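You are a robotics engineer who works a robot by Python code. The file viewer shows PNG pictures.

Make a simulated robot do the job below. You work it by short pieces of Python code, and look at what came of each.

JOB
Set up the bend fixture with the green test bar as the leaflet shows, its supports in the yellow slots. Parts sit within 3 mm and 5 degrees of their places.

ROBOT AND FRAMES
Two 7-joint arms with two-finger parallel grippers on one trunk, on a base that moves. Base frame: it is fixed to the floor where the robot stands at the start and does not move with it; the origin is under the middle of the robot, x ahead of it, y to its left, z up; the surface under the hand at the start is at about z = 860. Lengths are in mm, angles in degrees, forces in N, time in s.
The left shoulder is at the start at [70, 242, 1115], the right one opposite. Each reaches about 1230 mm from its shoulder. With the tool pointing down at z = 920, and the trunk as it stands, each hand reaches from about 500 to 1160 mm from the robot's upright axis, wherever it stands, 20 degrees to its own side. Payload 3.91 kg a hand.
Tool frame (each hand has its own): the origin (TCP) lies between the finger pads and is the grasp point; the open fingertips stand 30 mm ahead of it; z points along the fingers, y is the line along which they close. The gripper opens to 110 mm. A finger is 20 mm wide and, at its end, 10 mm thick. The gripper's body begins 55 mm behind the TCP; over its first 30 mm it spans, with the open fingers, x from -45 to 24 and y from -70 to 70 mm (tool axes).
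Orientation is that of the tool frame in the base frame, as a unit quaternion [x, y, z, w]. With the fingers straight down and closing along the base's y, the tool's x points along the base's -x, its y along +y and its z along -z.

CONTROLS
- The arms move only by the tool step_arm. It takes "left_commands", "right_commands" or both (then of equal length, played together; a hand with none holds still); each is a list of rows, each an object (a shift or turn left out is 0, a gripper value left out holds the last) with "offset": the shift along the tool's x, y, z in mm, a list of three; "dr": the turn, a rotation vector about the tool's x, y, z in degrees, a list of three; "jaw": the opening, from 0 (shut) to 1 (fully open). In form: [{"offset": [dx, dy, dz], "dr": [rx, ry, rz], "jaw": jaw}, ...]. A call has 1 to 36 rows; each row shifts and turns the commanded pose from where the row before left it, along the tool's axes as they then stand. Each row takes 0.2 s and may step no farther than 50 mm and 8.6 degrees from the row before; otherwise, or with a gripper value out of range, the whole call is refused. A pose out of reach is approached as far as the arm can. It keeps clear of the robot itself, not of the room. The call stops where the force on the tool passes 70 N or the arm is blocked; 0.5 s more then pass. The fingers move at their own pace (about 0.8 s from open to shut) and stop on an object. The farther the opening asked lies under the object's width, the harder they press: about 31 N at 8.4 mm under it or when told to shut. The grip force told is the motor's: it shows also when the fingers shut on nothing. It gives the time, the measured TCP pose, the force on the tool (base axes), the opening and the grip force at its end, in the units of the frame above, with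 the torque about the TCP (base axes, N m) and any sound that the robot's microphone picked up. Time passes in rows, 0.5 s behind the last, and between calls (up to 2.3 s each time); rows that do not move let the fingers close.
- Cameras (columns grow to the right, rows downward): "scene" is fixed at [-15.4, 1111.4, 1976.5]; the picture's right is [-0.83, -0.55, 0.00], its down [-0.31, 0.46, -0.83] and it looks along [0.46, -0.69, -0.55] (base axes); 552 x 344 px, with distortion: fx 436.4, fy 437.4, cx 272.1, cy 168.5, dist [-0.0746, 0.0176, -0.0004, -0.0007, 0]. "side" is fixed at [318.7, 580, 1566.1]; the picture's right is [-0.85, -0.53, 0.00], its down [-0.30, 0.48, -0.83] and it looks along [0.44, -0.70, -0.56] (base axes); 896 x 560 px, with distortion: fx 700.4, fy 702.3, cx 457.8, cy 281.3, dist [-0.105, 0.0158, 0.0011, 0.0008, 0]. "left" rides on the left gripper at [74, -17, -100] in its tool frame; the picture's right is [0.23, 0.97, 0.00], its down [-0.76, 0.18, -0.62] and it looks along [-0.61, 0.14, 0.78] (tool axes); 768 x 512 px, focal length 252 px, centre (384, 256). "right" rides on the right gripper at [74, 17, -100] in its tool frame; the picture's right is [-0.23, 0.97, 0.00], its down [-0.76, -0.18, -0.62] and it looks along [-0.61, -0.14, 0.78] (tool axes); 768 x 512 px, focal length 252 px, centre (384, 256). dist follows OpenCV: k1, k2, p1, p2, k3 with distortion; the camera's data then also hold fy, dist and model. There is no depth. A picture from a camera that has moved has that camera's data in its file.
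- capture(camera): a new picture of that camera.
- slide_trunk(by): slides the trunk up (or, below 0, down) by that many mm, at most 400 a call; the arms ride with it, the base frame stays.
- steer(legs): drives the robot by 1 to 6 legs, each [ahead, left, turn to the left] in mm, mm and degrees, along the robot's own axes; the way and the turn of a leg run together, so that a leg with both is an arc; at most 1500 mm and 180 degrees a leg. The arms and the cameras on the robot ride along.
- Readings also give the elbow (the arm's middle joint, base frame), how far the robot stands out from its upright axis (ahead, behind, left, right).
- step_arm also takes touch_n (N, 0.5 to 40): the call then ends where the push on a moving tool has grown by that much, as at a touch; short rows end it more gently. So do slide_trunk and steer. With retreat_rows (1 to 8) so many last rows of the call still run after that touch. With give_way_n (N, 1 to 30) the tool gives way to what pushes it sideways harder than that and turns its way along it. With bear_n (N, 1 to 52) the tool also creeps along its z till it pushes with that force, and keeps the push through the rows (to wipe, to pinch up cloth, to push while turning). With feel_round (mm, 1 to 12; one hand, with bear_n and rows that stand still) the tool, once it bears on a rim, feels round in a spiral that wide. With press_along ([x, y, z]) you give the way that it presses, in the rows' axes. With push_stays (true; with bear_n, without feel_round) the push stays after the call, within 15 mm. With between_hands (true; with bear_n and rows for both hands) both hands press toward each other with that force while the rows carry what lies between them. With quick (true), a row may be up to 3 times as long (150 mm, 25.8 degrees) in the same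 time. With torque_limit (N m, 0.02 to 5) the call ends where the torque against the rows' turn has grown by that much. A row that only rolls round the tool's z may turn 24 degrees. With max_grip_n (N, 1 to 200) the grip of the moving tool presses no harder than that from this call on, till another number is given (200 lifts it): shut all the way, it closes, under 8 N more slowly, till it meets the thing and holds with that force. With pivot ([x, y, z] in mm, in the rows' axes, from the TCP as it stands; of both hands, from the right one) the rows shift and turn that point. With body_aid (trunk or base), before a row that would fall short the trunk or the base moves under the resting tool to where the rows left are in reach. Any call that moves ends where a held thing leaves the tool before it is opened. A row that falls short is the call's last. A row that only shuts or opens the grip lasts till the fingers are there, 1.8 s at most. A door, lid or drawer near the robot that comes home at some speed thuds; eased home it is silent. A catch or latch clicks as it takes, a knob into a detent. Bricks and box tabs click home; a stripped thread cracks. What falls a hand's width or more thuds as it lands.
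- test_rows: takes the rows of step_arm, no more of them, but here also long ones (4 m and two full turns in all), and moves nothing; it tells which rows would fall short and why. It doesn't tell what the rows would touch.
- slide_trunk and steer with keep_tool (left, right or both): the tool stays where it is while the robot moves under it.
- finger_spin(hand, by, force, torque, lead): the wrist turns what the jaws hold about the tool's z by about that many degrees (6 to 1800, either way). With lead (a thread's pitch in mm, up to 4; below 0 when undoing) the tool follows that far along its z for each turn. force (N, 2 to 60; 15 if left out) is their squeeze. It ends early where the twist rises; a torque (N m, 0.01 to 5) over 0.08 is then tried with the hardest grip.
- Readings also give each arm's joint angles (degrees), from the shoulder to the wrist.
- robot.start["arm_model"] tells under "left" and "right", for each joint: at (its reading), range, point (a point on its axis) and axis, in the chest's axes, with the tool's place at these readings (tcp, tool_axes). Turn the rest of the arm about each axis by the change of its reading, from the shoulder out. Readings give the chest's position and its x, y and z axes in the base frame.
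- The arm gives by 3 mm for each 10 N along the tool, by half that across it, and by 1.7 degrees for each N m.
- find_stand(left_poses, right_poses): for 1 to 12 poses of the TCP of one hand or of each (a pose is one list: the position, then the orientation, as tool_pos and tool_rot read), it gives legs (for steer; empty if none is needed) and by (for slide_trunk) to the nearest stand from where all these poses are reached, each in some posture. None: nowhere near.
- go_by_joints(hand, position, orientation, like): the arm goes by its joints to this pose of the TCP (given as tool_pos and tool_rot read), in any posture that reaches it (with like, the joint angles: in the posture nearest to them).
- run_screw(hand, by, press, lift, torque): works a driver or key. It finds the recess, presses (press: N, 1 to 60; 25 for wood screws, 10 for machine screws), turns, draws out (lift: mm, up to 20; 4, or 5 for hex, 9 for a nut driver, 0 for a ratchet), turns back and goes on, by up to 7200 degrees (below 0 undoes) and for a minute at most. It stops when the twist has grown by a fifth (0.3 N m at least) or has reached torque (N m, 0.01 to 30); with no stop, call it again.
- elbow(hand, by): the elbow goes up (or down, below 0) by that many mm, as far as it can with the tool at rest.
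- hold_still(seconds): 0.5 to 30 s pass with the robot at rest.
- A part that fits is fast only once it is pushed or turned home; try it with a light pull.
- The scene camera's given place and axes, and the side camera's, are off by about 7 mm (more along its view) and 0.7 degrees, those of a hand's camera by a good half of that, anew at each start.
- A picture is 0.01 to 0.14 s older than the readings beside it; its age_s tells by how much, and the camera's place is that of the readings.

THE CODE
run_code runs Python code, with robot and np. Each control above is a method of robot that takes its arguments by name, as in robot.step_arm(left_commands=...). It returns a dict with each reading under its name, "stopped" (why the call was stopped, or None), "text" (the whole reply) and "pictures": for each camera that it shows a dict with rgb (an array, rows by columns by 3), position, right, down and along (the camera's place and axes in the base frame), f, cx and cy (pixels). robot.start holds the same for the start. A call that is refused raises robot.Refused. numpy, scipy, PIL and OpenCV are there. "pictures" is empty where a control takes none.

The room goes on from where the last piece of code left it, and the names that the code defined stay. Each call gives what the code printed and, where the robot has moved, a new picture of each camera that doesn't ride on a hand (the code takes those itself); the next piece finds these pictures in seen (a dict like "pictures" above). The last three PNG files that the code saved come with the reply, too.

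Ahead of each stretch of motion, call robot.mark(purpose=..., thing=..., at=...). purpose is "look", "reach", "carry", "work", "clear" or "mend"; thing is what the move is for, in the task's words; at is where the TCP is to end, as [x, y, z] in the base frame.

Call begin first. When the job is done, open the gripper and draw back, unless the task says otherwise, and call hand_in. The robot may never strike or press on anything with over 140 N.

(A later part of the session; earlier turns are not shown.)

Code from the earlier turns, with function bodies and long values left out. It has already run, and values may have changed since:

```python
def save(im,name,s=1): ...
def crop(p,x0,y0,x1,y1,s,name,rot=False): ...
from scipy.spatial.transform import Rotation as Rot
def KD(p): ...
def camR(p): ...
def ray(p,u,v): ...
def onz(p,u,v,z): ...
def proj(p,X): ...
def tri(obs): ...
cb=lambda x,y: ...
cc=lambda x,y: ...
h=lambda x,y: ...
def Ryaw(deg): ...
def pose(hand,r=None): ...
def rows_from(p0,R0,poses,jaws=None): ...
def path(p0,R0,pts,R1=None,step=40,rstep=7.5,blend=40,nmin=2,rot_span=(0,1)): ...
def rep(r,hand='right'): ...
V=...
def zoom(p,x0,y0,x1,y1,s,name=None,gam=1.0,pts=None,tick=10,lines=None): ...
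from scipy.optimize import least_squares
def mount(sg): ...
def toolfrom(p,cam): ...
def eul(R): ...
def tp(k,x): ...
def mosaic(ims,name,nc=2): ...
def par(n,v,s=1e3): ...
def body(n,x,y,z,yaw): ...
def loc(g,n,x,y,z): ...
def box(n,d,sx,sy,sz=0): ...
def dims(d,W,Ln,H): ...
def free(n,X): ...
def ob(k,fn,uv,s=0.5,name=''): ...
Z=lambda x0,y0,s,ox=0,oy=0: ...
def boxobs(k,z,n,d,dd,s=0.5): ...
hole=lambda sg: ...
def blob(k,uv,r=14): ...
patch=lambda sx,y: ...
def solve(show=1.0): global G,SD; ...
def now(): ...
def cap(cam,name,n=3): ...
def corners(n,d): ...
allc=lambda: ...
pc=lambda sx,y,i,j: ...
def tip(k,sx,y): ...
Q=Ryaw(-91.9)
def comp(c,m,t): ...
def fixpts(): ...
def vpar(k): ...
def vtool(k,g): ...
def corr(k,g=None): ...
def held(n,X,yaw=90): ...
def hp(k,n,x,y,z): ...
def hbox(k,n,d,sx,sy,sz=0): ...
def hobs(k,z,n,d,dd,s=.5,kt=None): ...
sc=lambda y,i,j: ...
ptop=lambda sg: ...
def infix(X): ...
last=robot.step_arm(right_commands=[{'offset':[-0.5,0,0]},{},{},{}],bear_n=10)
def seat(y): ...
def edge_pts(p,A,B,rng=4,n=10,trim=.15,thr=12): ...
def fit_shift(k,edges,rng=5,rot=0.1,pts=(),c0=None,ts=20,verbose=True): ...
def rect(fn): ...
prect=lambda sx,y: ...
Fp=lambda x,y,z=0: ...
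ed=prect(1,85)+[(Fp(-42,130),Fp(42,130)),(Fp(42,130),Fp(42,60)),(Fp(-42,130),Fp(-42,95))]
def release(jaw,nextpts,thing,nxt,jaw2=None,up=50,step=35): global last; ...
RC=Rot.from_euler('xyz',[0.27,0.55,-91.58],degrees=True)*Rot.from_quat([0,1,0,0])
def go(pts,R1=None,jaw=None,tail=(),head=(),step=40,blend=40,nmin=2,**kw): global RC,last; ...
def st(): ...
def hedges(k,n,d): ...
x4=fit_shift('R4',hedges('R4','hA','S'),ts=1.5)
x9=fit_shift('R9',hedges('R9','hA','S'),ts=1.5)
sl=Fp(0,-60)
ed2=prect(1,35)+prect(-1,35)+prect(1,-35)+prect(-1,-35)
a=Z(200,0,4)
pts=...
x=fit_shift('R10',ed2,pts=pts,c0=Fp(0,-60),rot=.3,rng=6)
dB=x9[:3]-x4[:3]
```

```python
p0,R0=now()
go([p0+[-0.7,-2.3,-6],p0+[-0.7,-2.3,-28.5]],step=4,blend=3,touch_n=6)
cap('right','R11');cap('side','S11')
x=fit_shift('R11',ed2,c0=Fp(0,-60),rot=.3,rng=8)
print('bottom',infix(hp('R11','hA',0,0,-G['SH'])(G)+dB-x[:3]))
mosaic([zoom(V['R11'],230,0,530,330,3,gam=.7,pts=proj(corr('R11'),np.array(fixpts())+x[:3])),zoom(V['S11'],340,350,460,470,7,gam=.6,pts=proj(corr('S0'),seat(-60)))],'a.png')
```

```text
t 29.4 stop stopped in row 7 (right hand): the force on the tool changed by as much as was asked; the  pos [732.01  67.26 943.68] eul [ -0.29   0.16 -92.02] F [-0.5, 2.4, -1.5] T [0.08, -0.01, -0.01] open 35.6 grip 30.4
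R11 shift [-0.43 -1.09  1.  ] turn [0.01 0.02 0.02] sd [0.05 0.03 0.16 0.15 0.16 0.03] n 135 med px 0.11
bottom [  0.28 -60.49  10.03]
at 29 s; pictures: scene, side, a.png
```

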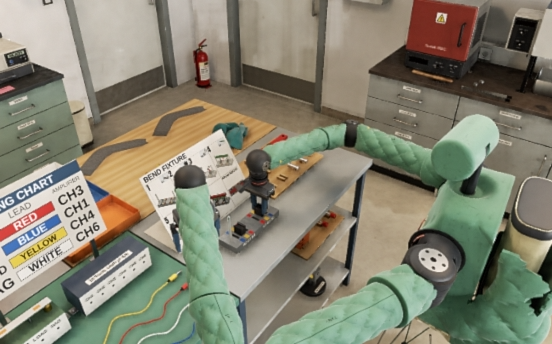

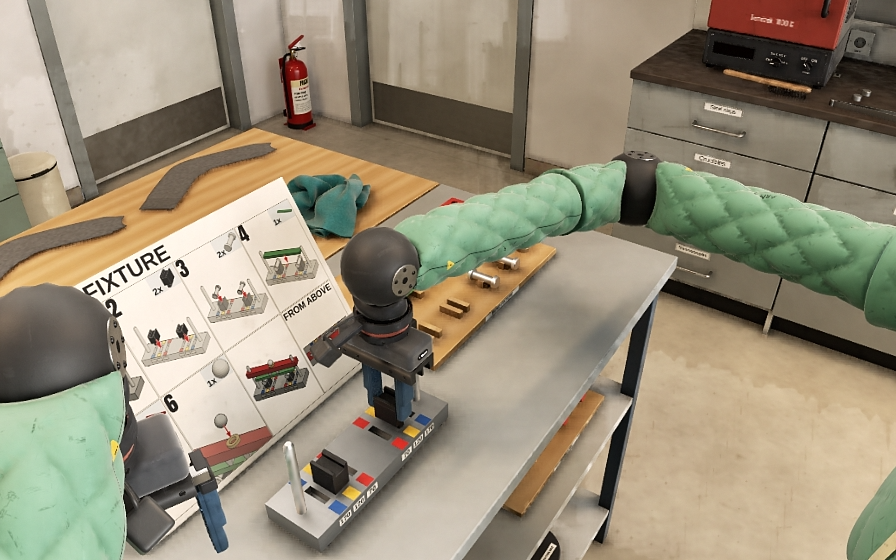

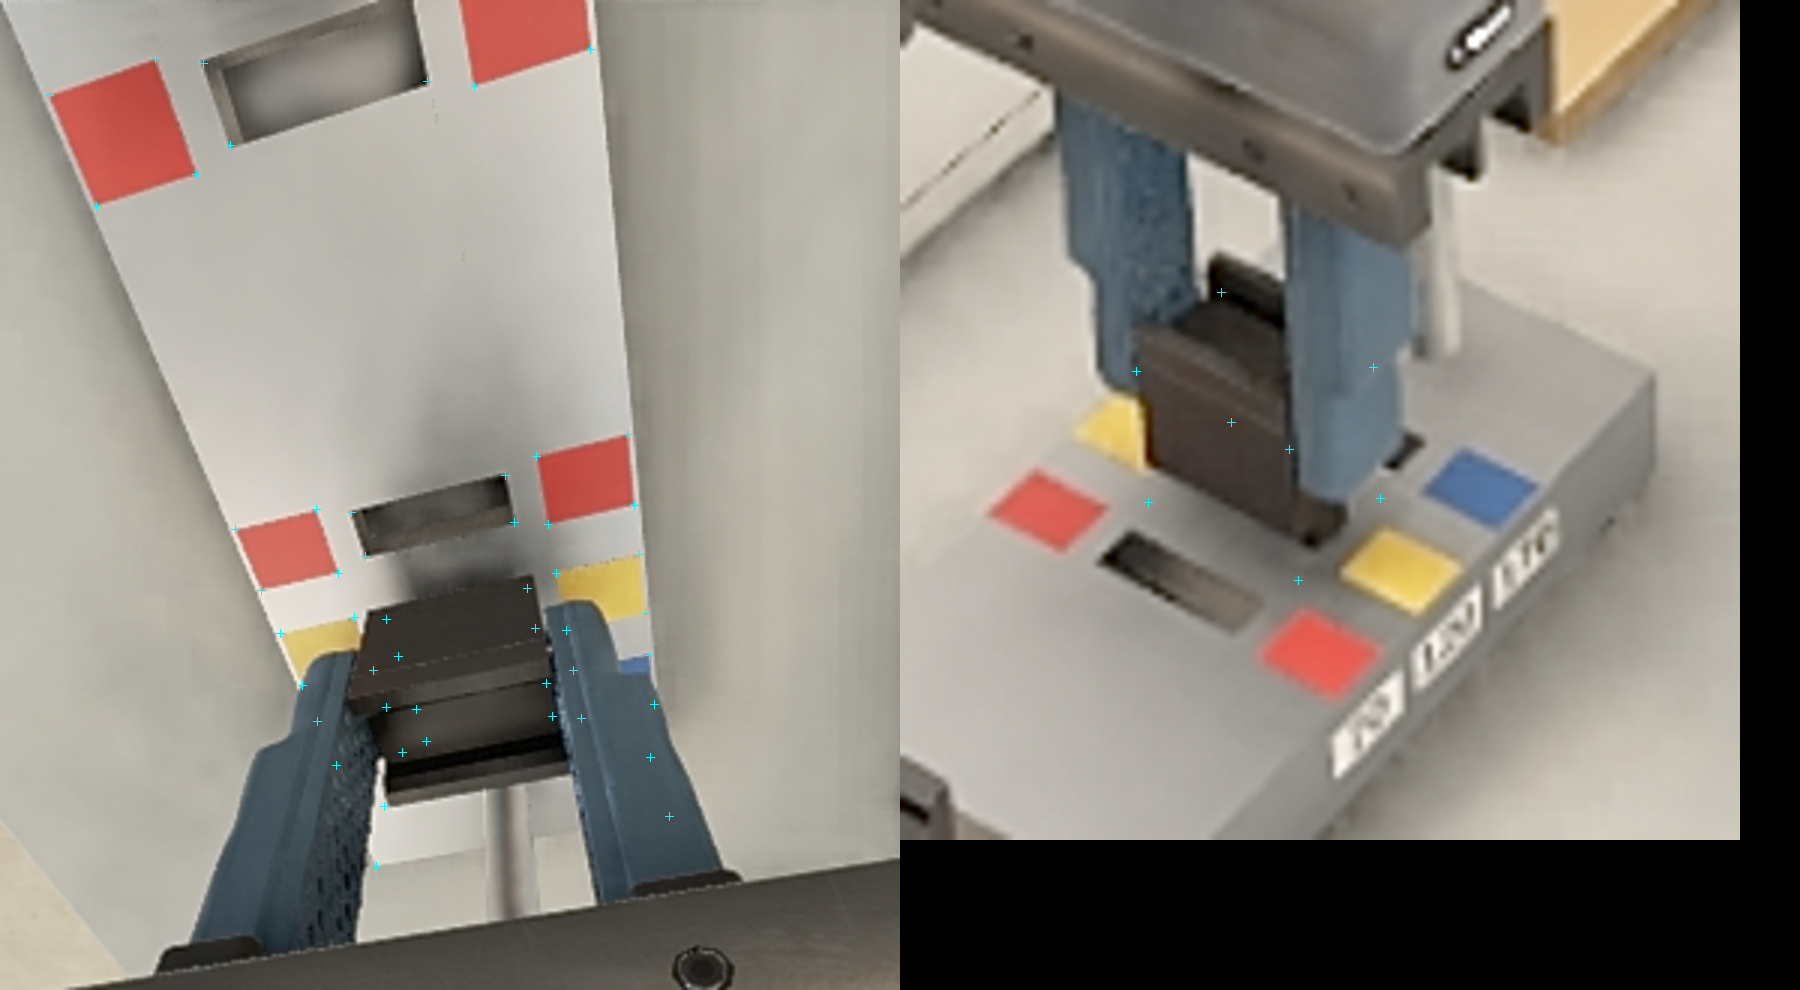

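```python
p0,R0=now()
go([p0+[-0.2,0.8,-1.5],p0+[-0.2,0.9,-13]],step=3,blend=1,touch_n=8)
cap('right','R12');cap('side','S12')
x=fit_shift('R12',ed2,c0=Fp(0,-60),rot=.3,rng=8)
print('bottom',infix(hp('R12','hA',0,0,-G['SH'])(G)+dB-x[:3]))
mosaic([zoom(V['R12'],230,0,530,330,3,gam=.7,pts=proj(corr('R12'),np.array(fixpts())+x[:3])),zoom(V['S12'],340,350,460,470,7,gam=.6,pts=proj(corr('S0'),seat(-60)))],'a.png')
mosaic([zoom(V['S8'],460,228,540,298,12),zoom(V['R0'],395,220,475,290,12)],'b.png')
```

```text
t 31.4 stop stopped in row 6 (right hand): the force on the tool changed by as much as was asked; the  pos [732.94  69.62 934.2 ] eul [ -0.12   0.02 -92.07] F [0.6, 0.4, -1.4] T [0.04, -0.04, 0.0] open 35.6 grip 30.8
R12 shift [0.87 0.39 0.82] turn [ 0.04 -0.08  0.01] sd [0.05 0.03 0.15 0.14 0.15 0.03] n 132 med px 0.12
bottom [  0.   -59.73   0.74]
at 31 s; pictures: scene, side, a.png, b.png
```

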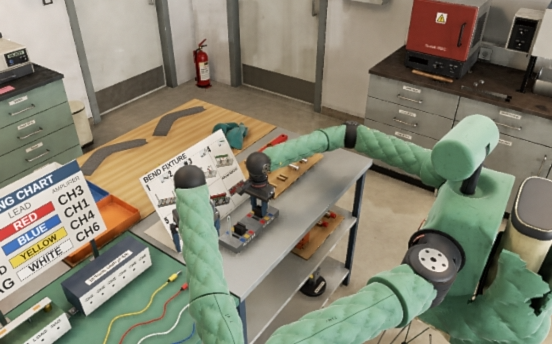

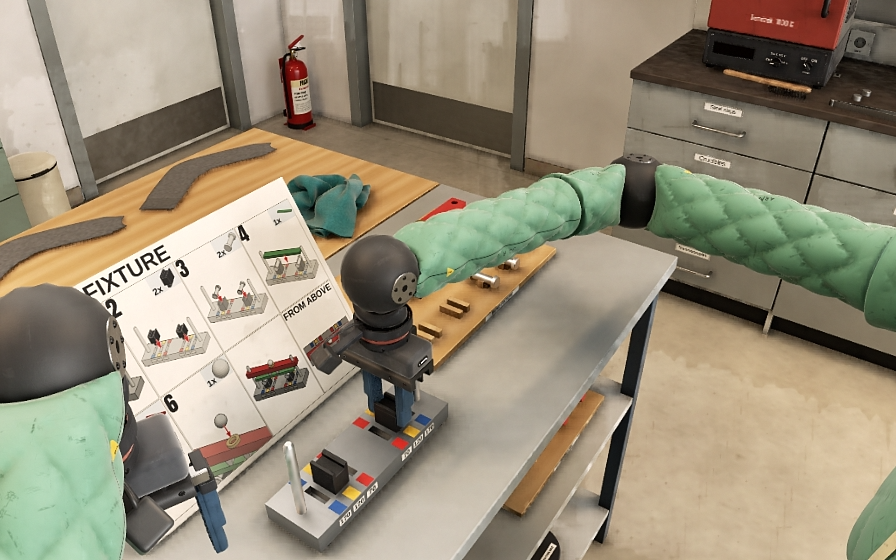

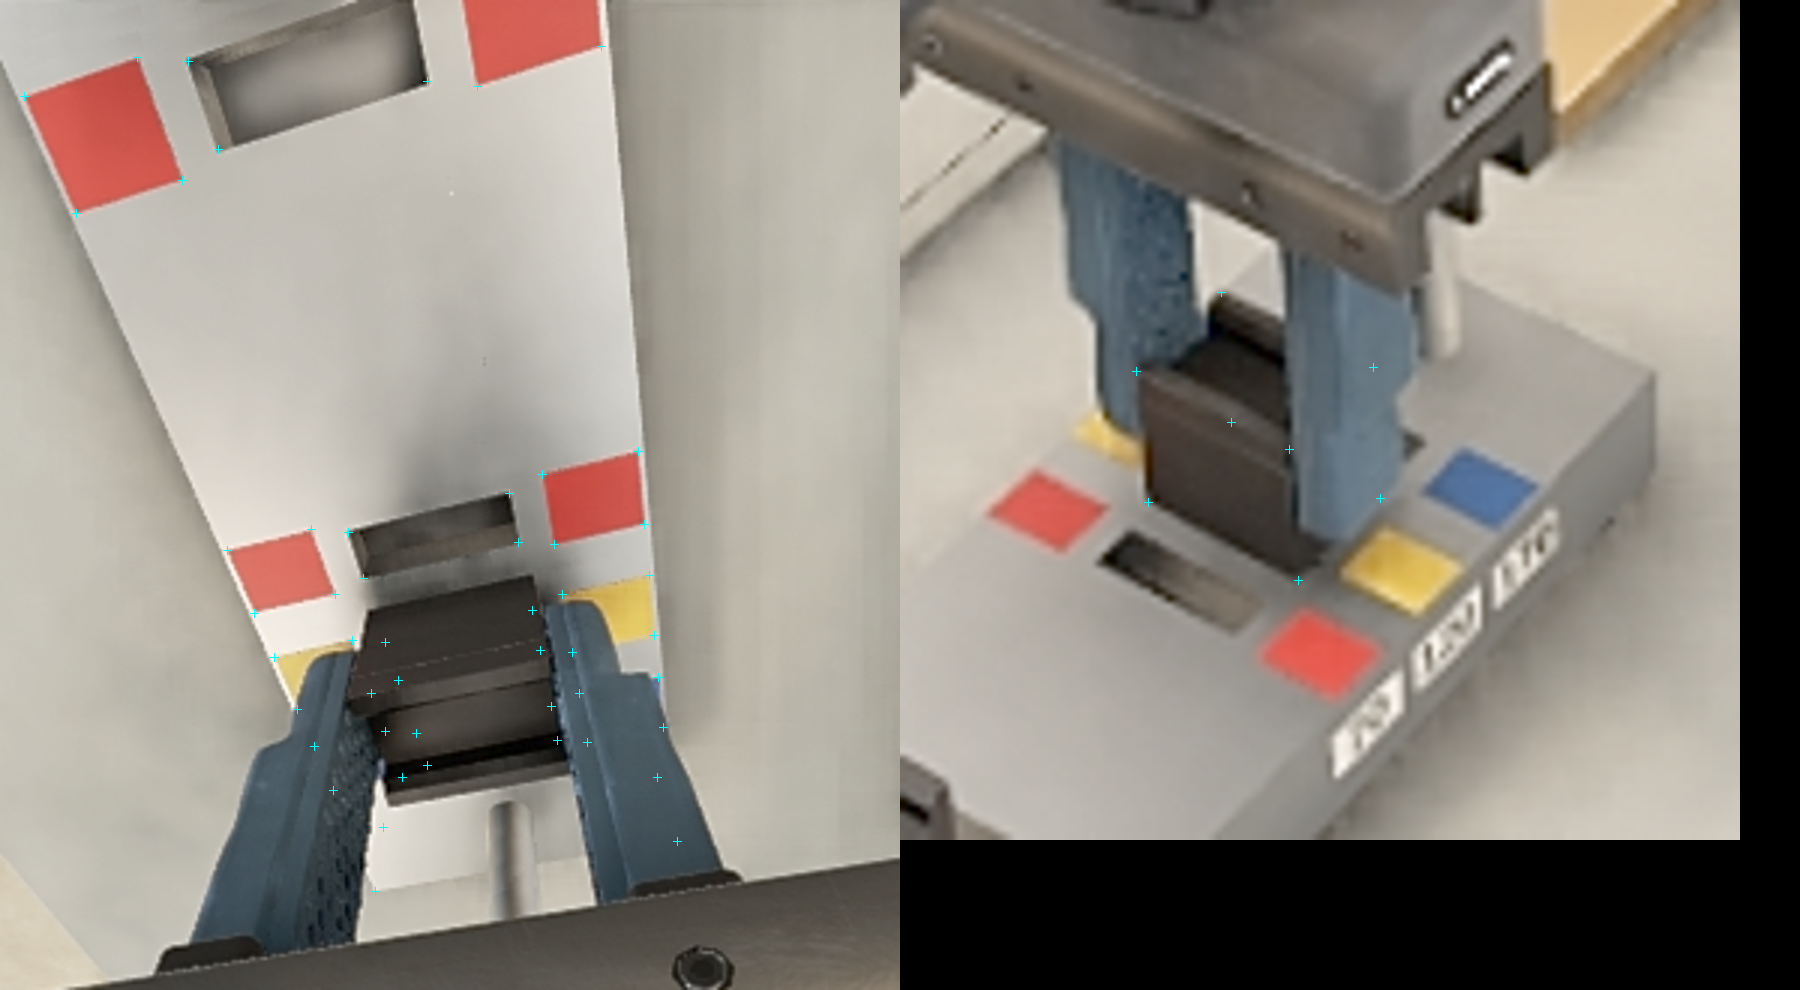

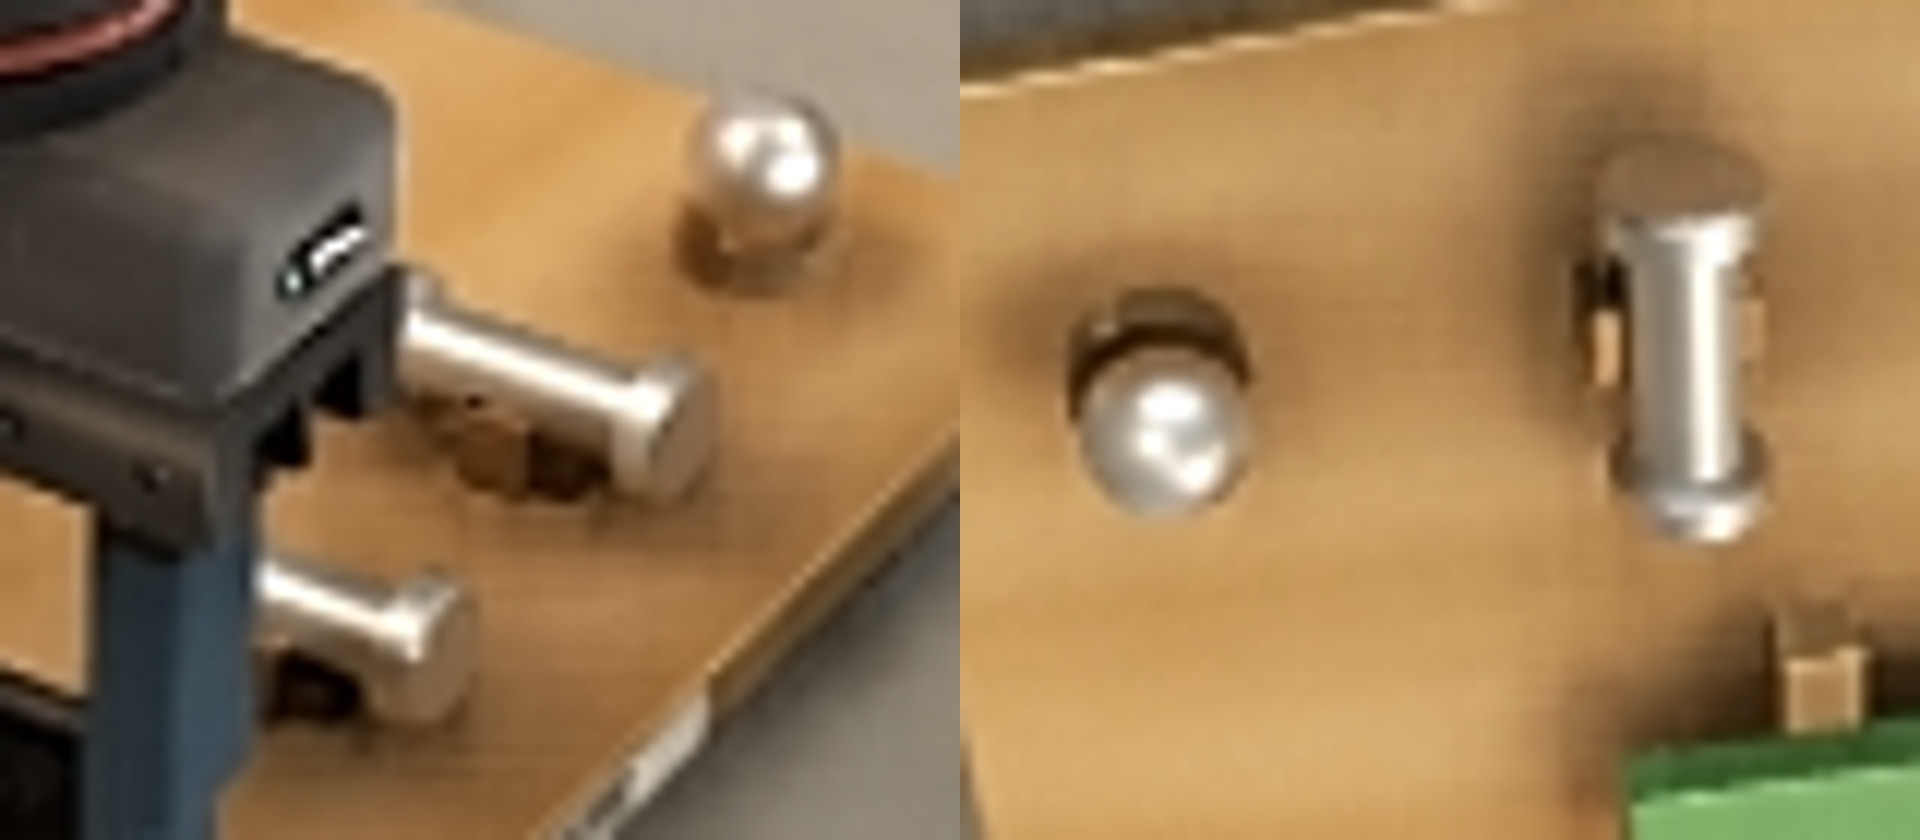

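```python
b=Z(0,200,6)
CP=[(0,'R2',b,-1,0,[(650,252),(700,195),(770,157),(840,140),(872,145),(840,178),(790,207),(720,238)]),(0,'R2',b,-1,1,[(705,298),(770,289),(840,255),(895,218),(920,187)]),(0,'R2',b,1,1,[(977,545),(1020,556),(1080,533),(1140,478),(1163,445)]),(0,'R2',b,1,0,[(1025,587),(1080,577),(1140,540),(1183,485)]),
(1,'R2',b,-1,0,[(145,366),(210,310),(290,270),(360,254),(340,291),(290,321),(210,355)]),(1,'R2',b,-1,1,[(205,408),(270,399),(350,362),(410,325),(434,294)]),(1,'R2',b,1,1,[(525,634),(570,637),(640,605),(700,557),(725,528)]),(1,'R2',b,1,0,[(580,669),(640,655),(700,617),(750,562)])]
CE=[(0,'S0',Z(460,228,12)(437,655)),(1,'S0',Z(460,228,12)(683,432)),(1,'R0',Z(395,220,12)(723,180))]
ex=np.array([np.cos(np.radians(-1.93)),np.sin(np.radians(-1.93)),0]);ey=np.array([-ex[1],ex[0],0]);ez=np.array([0,0,1.])
th=np.linspace(0,2*np.pi,400)
circ=lambda c,r,u=ey,v=ez:c+r*(np.outer(np.cos(th),u)+np.outer(np.sin(th),v))
def cdist(uv,q):
    i=np.linalg.norm(uv[:-1]-q,axis=1).argmin();d=uv[i+1]-uv[i];d/=np.linalg.norm(d);w=q-uv[i];return d[0]*w[1]-d[1]*w[0]
cams={k:corr(k) for k in('R2','S0','R0')}
def f(x):
    C=x[:6].reshape(2,3);Lr,rf,tf=x[6:];o=[]
    for i,k,z,sg,inn,ps in CP:
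        uv=proj(cams[k],circ(C[i]+ex*sg*(Lr/2-inn*tf),rf));o+=[cdist(uv,np.array(z(*q))) for q in ps]
    for i,k,q in CE: o+=list(2*(proj(cams[k],C[i]-ex*Lr/2)[0]-q))
    return o
s=least_squares(f,[799,-284,886,796,-364,886,52,10,6]);print(s.x,np.std(s.fun))
RO=s.x[:6].reshape(2,3);Lr,rf,tf=s.x[6:]
for q in [(870,400),(1010,345+0)]:
    o,d=ray(cams['R2'],*b(*q));n=np.cross(d,ex);print('shaft r',abs((RO[0]-o)@n)/np.linalg.norm(n))
a=Z(200,90,6);o0=loc(G,'A',-G['SW']/2,0,0)
for q in [(980,748),(1146,709),(979,768),(957,786),(1150,727),(1177,740)]:
    o,d=ray(cams['R2'],*a(*q));X=o+d*((o0-o)@ex)/(d@ex)-o0;print('channel',X@ey,X[2])
```

```text
[ 798.07 -291.97  888.08  796.42 -363.46  886.56   52.98   11.      6.27] 0.5801819461335375
shaft r 7.2063790074732506
shaft r 6.587945618534097
channel -7.595171561253112 -5.3630818031225544
channel 6.917773016118734 -6.107474250106748
channel -7.456218676324499 -1.876148316483068
channel -9.19271059681409 0.4100889164054706
channel 7.175347061090131 -2.805986611390267
channel 9.325244009658151 0.32173524320285196
at 31 s; pictures: none, as the robot has not moved
```

```python
release(0.5,[[732,72,985],[815,70,990],[RO[0][0],RO[0][1]+1,985],[RO[0][0],RO[0][1]+1,938]][1:],'second support','first roller',jaw2=0.5,up=52) if False else None
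p0,R0=now()
robot.mark(purpose='clear',thing='second support',at=[float(v) for v in p0+[0,2,52]])
last=robot.step_arm(right_commands=[{'jaw':0.48}]); st()
robot.mark(purpose='reach',thing='first roller',at=[798.3,-291,910])
go([p0+[0,2,52],[808,70,990],[802,-120,990],[798.3,-291,980],[798.3,-291,938]],jaw=lambda n:[0.48]*(n-8)+[0.68]*8,step=35,blend=30)
cap('right','R13');cap('side','S13')
def rollines(p,C): return [proj(p,circ(C+ex*sg*(Lr/2-inn*tf),rf)) for sg in(-1,1) for inn in(0,1)]
zoom(V['R13'],260,130,540,320,6,'a.png',.9,lines=rollines(corr('R13'),RO[0])+rollines(corr('R13'),RO[1]))
zoom(V['S13'],280,360,460,520,7,'b.png',gam=.6,pts=proj(corr('S0'),seat(60)+seat(-60)))
```

```text
t 32.0 stop  pos [732.72  68.51 933.57] eul [ -0.16  -0.02 -91.94] F [-0.2, -0.4, 0.6] T [-0.01, 0.01, -0.02] open 52.6 grip 0.1
   right_mean force [0.33, 0.12, -0.28]
t 36.3 stop  pos [ 797.13 -290.74  938.69] eul [ -0.09   0.11 -92.04] F [0.5, -0.3, 0.7] T [-0.01, -0.01, 0.0] open 74.5 grip 0.0
at 36 s; pictures: scene, side, a.png, b.png
```

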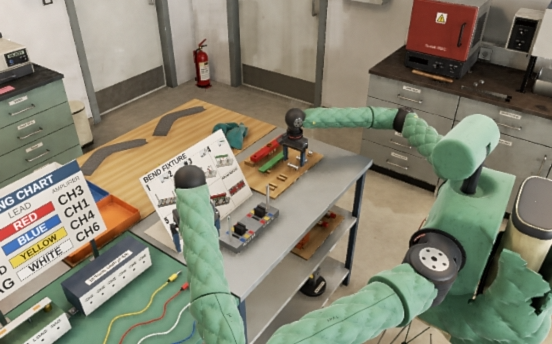

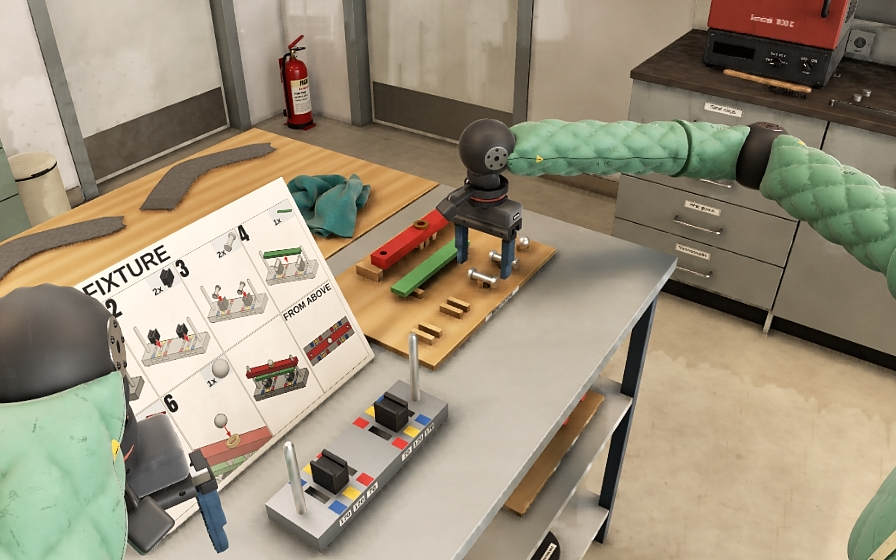

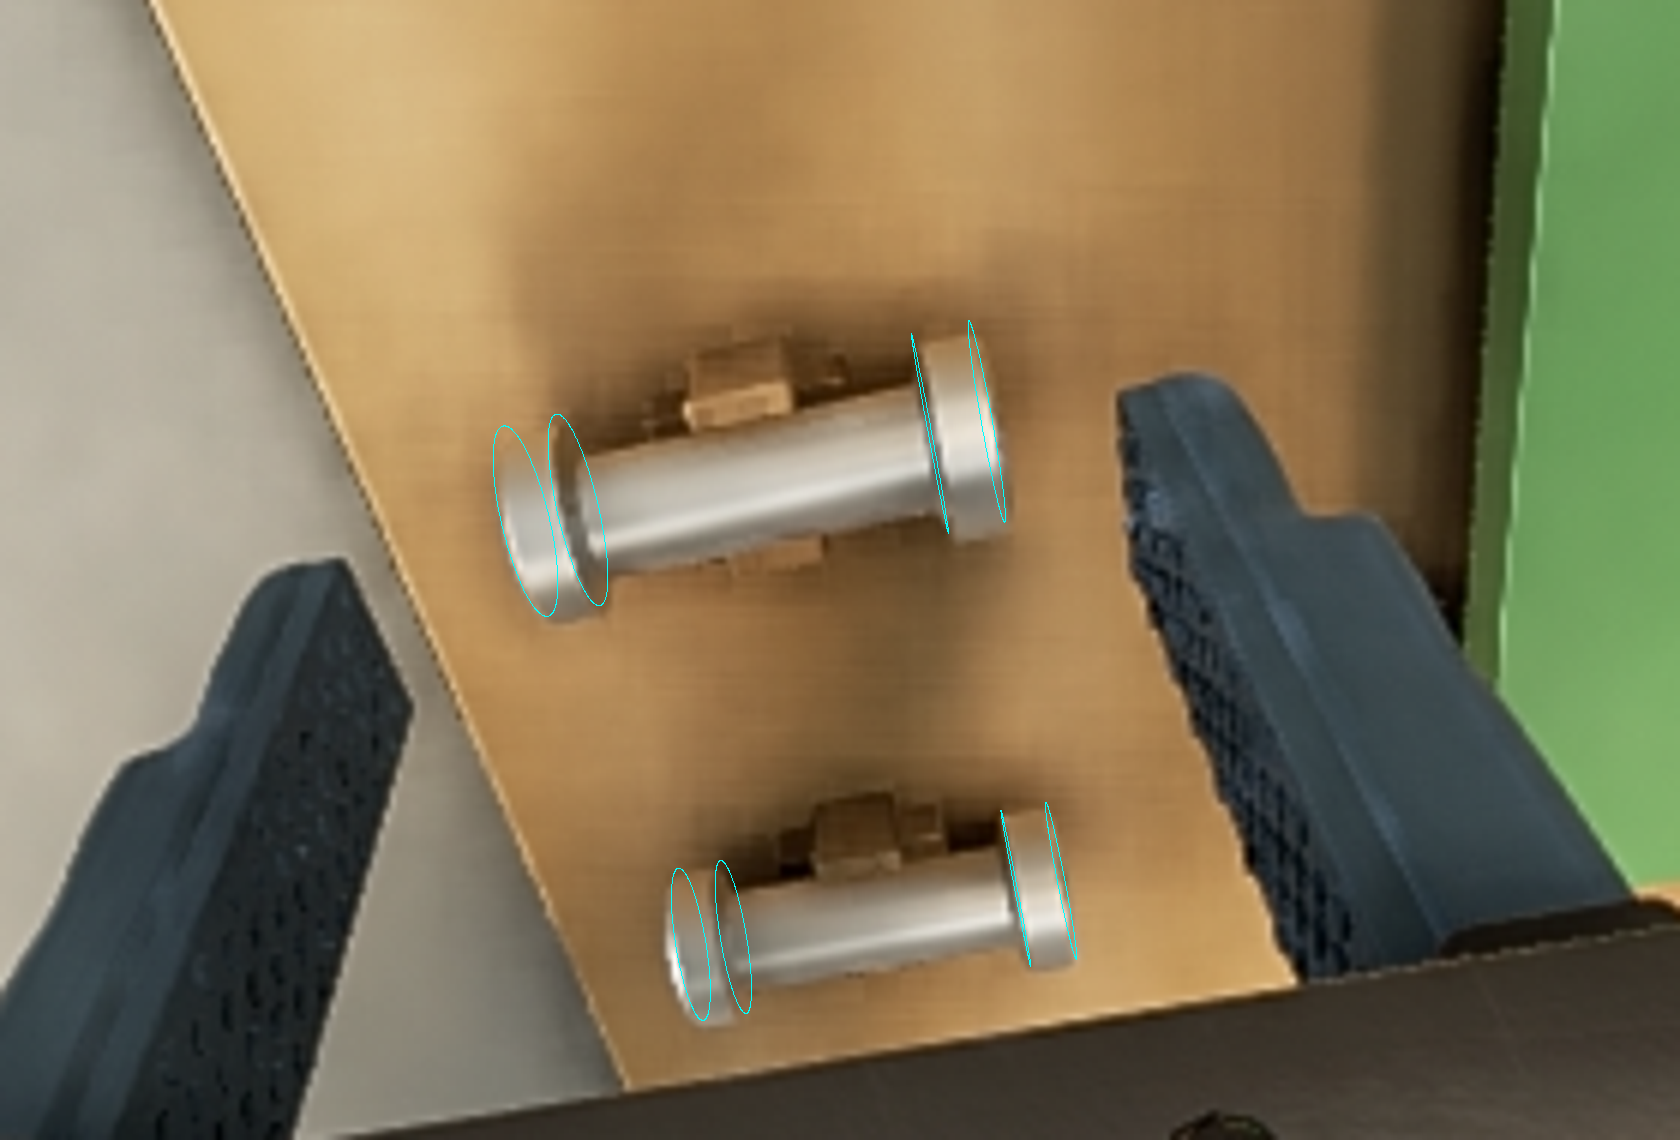

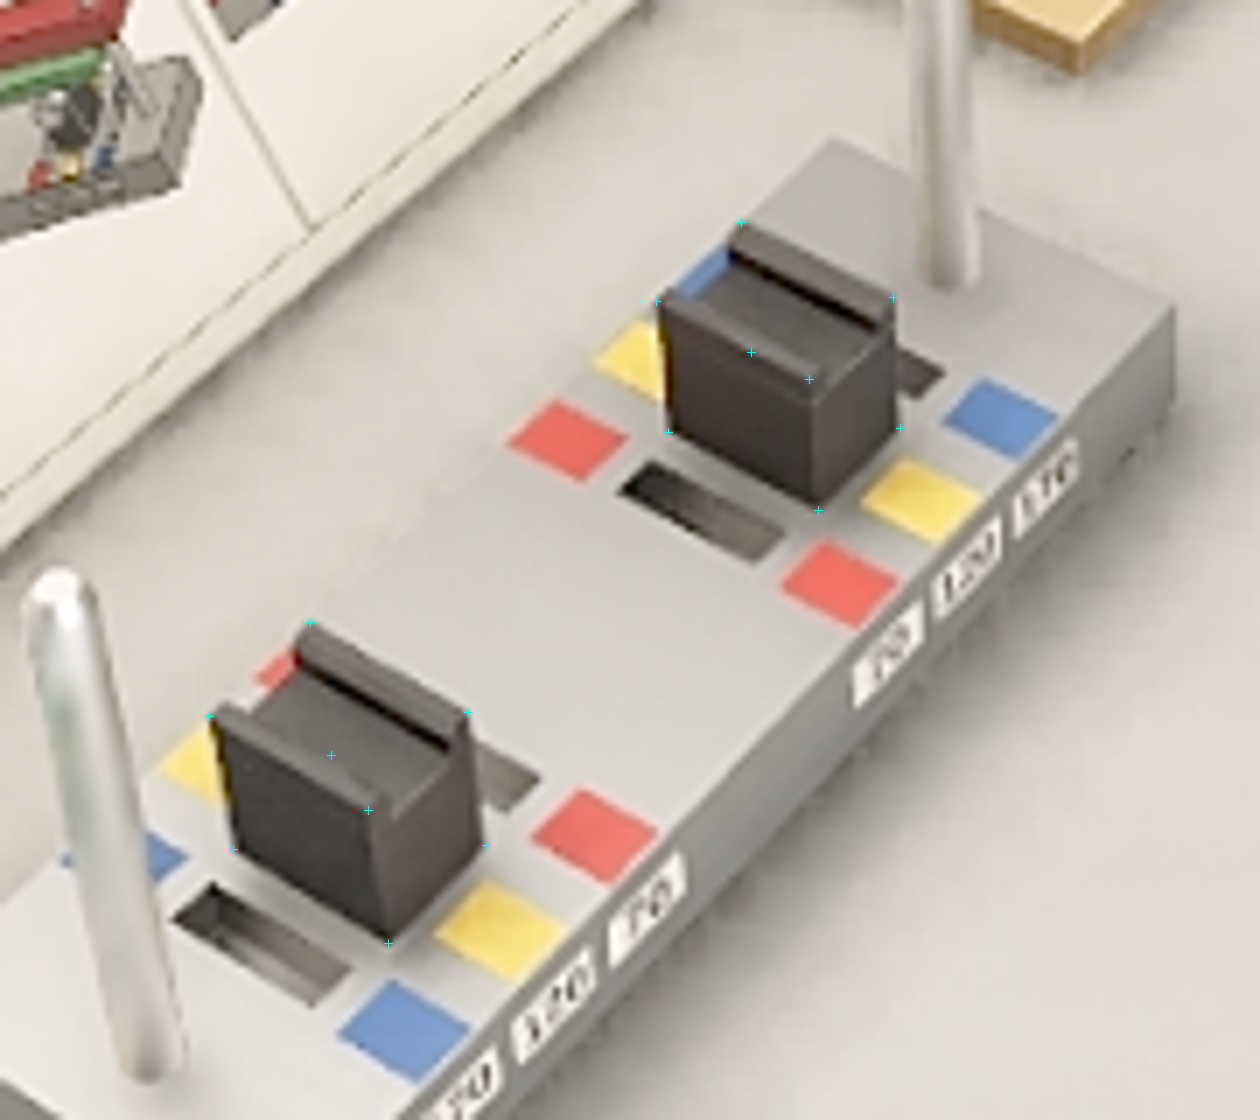

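```python
go([[798.2,-292.6,909]],step=15,tail=[{'jaw':0}])
cap('right','R14')
zoom(V['R14'],290,140,490,310,8,'a.png',.9,lines=rollines(corr('R14'),RO[0]+[0,-1.2,0])+rollines(corr('R14'),RO[1]))
```

```text
t 38.0 stop  pos [ 799.9  -292.89  908.72] eul [ -0.19  -0.2  -91.99] F [-0.5, -0.1, 1.0] T [-0.02, 0.01, -0.03] open 53.1 grip 31.5
at 38 s; pictures: scene, side, a.png
```

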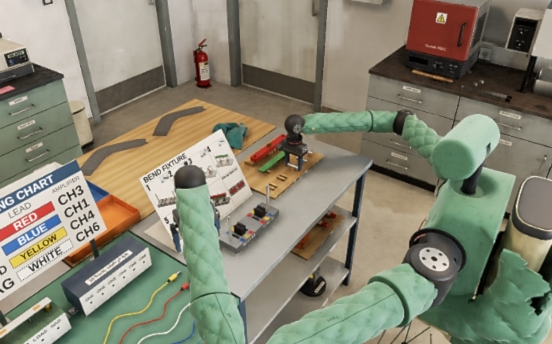

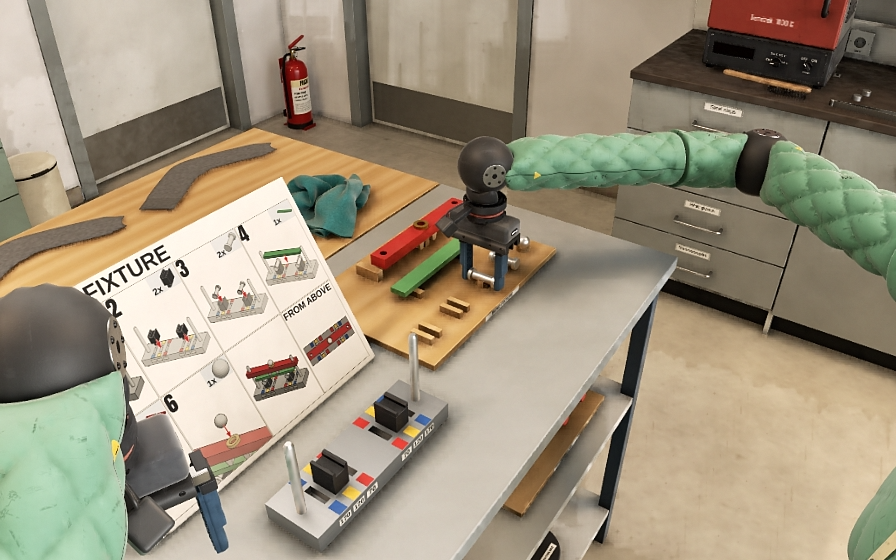

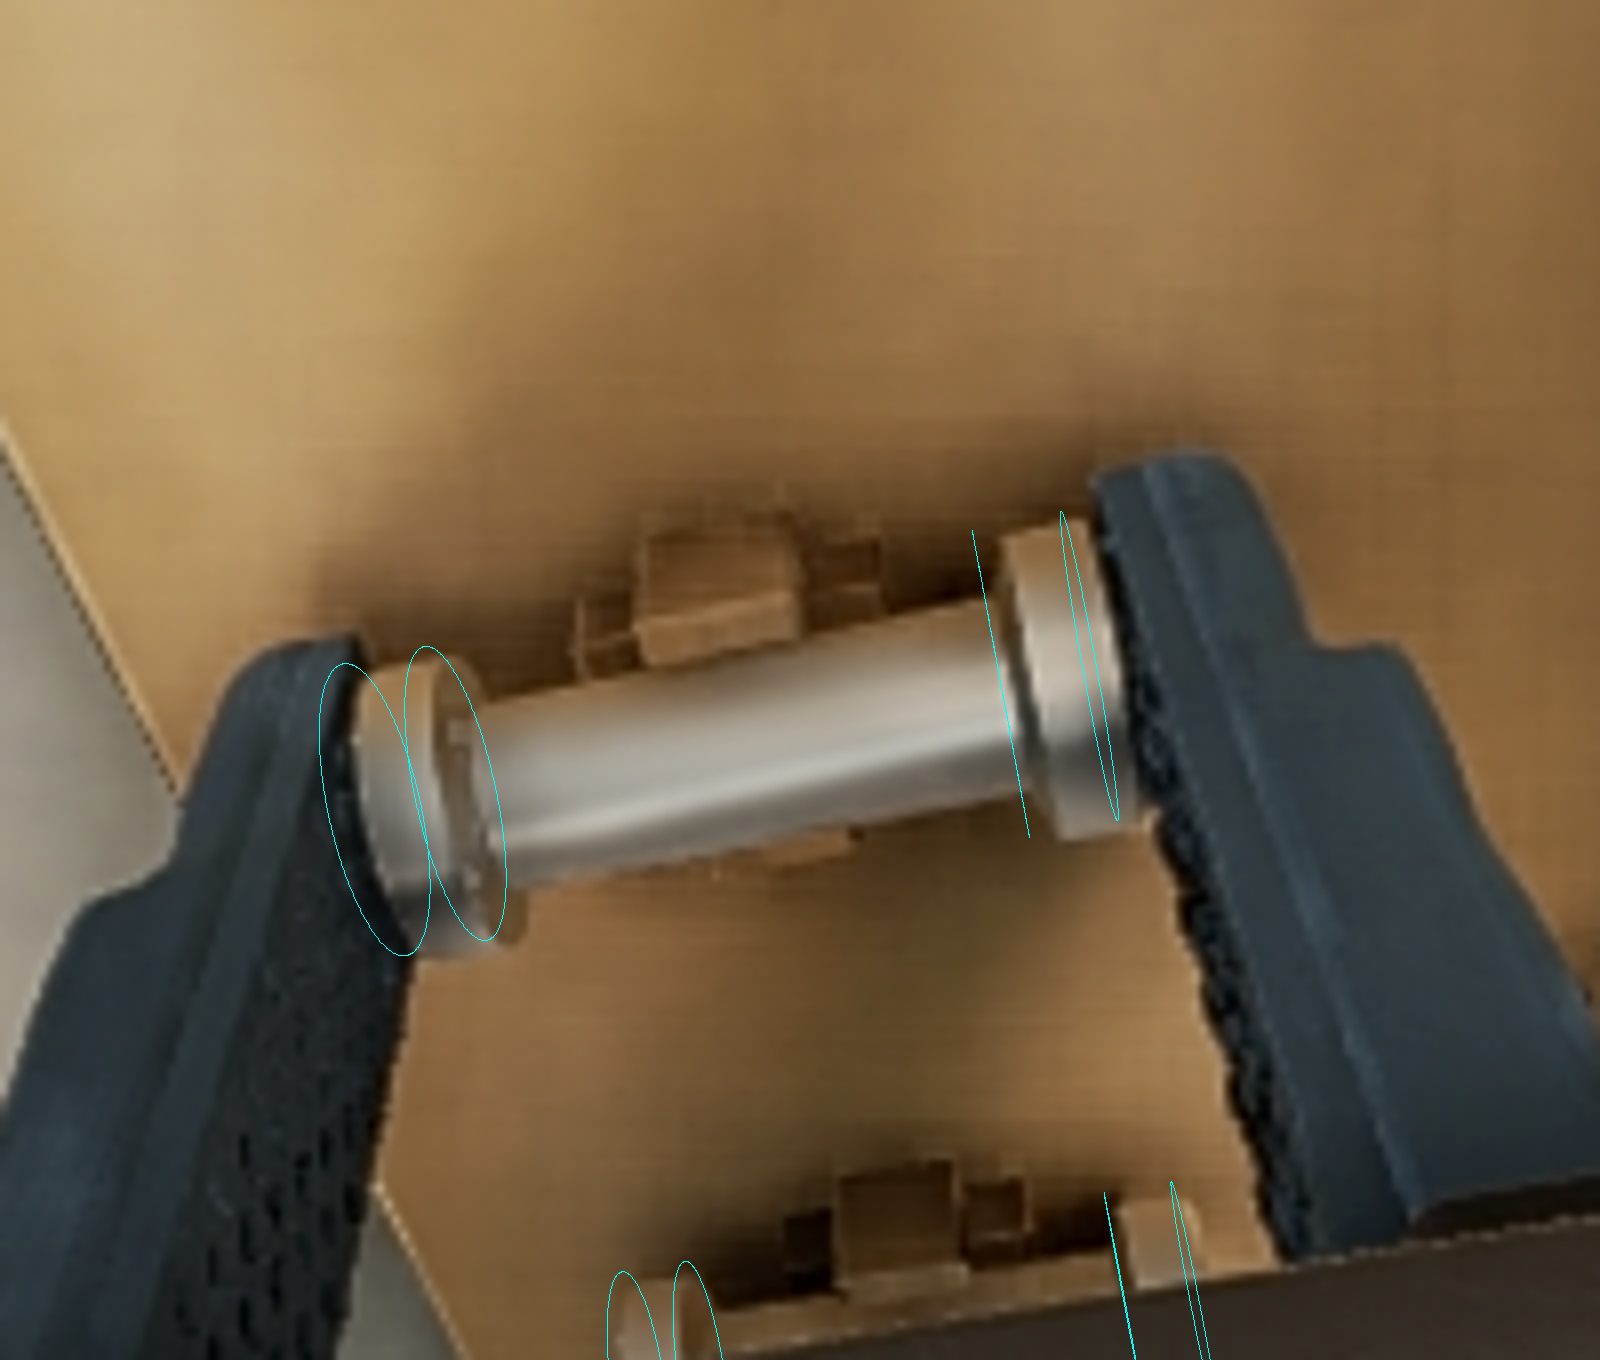

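```python
sl=Fp(0,60)
robot.mark(purpose='carry',thing='first roller',at=[float(sl[0]),float(sl[1]+.5),946])
go([[800,-293,965],[808,40,1000],[sl[0]+2,sl[1]-8,995],[sl[0],sl[1]+.3,967]],blend=35,step=40)
cap('right','R15');cap('side','S15')
def inhand_roller(k,pts,z):
    p=corr(k);t,R=V[k]['tool'];ax=R.apply([0,1,0])
    def f(x):
        C=t+R.apply([x[0],0,x[1]]);o=[]
        for q,sg in pts:
            oo,d=ray(p,*q);n=np.cross(d,ax);o.append(((C-oo)@n/np.linalg.norm(n)-sg*x[2])/.2)
        return o+[(x[1]-z)/.7,(x[2]-7)/.3]
    return least_squares(f,[0,z,7]).x
a=Z(290,140,8)
rp=[(a(520,697),-1),(a(940,607),-1),(a(560,882),1),(a(980,803),1)]
hr=inhand_roller('R14',rp,20.8)
if hr[2]<5: rp=[(q,-s) for q,s in rp];hr=inhand_roller('R14',rp,20.8)
print(hr)
x=fit_shift('R15',ed+prect(-1,-35),c0=Fp(0,60,35),rot=.2,rng=7)
print('roller',infix(tp('R15',[hr[0],0,hr[1]])-x[:3]))
zoom(V['R15'],230,40,520,320,5,'a.png',.7,proj(corr('R15'),np.array(fixpts()[24:]+seat(60)+[ptop(1)(G)])+x[:3]),lines=rollines(corr('R15'),tp('R15',[hr[0],0,hr[1]])))
zoom(V['S15'],270,400,390,520,9,'b.png',.7,lines=rollines(corr('S0'),tp('R15',[hr[0],0,hr[1]])-x[:3]))
```

```text
t 42.0 stop  pos [735.15 189.49 967.14] eul [  0.03  -0.04 -92.02] F [-0.2, -0.1, -1.4] T [0.01, -0.02, 0.01] open 53.1 grip 31.5
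[-1.38 20.79  7.03]
R15 shift [0.68 0.86 0.93] turn [ 0.21 -0.04  0.01] sd [0.13 0.08 0.16 0.1  0.18 0.05] n 104 med px 0.10
roller [-1.66 60.19 55.58]
at 42 s; pictures: scene, side, a.png, b.png
```

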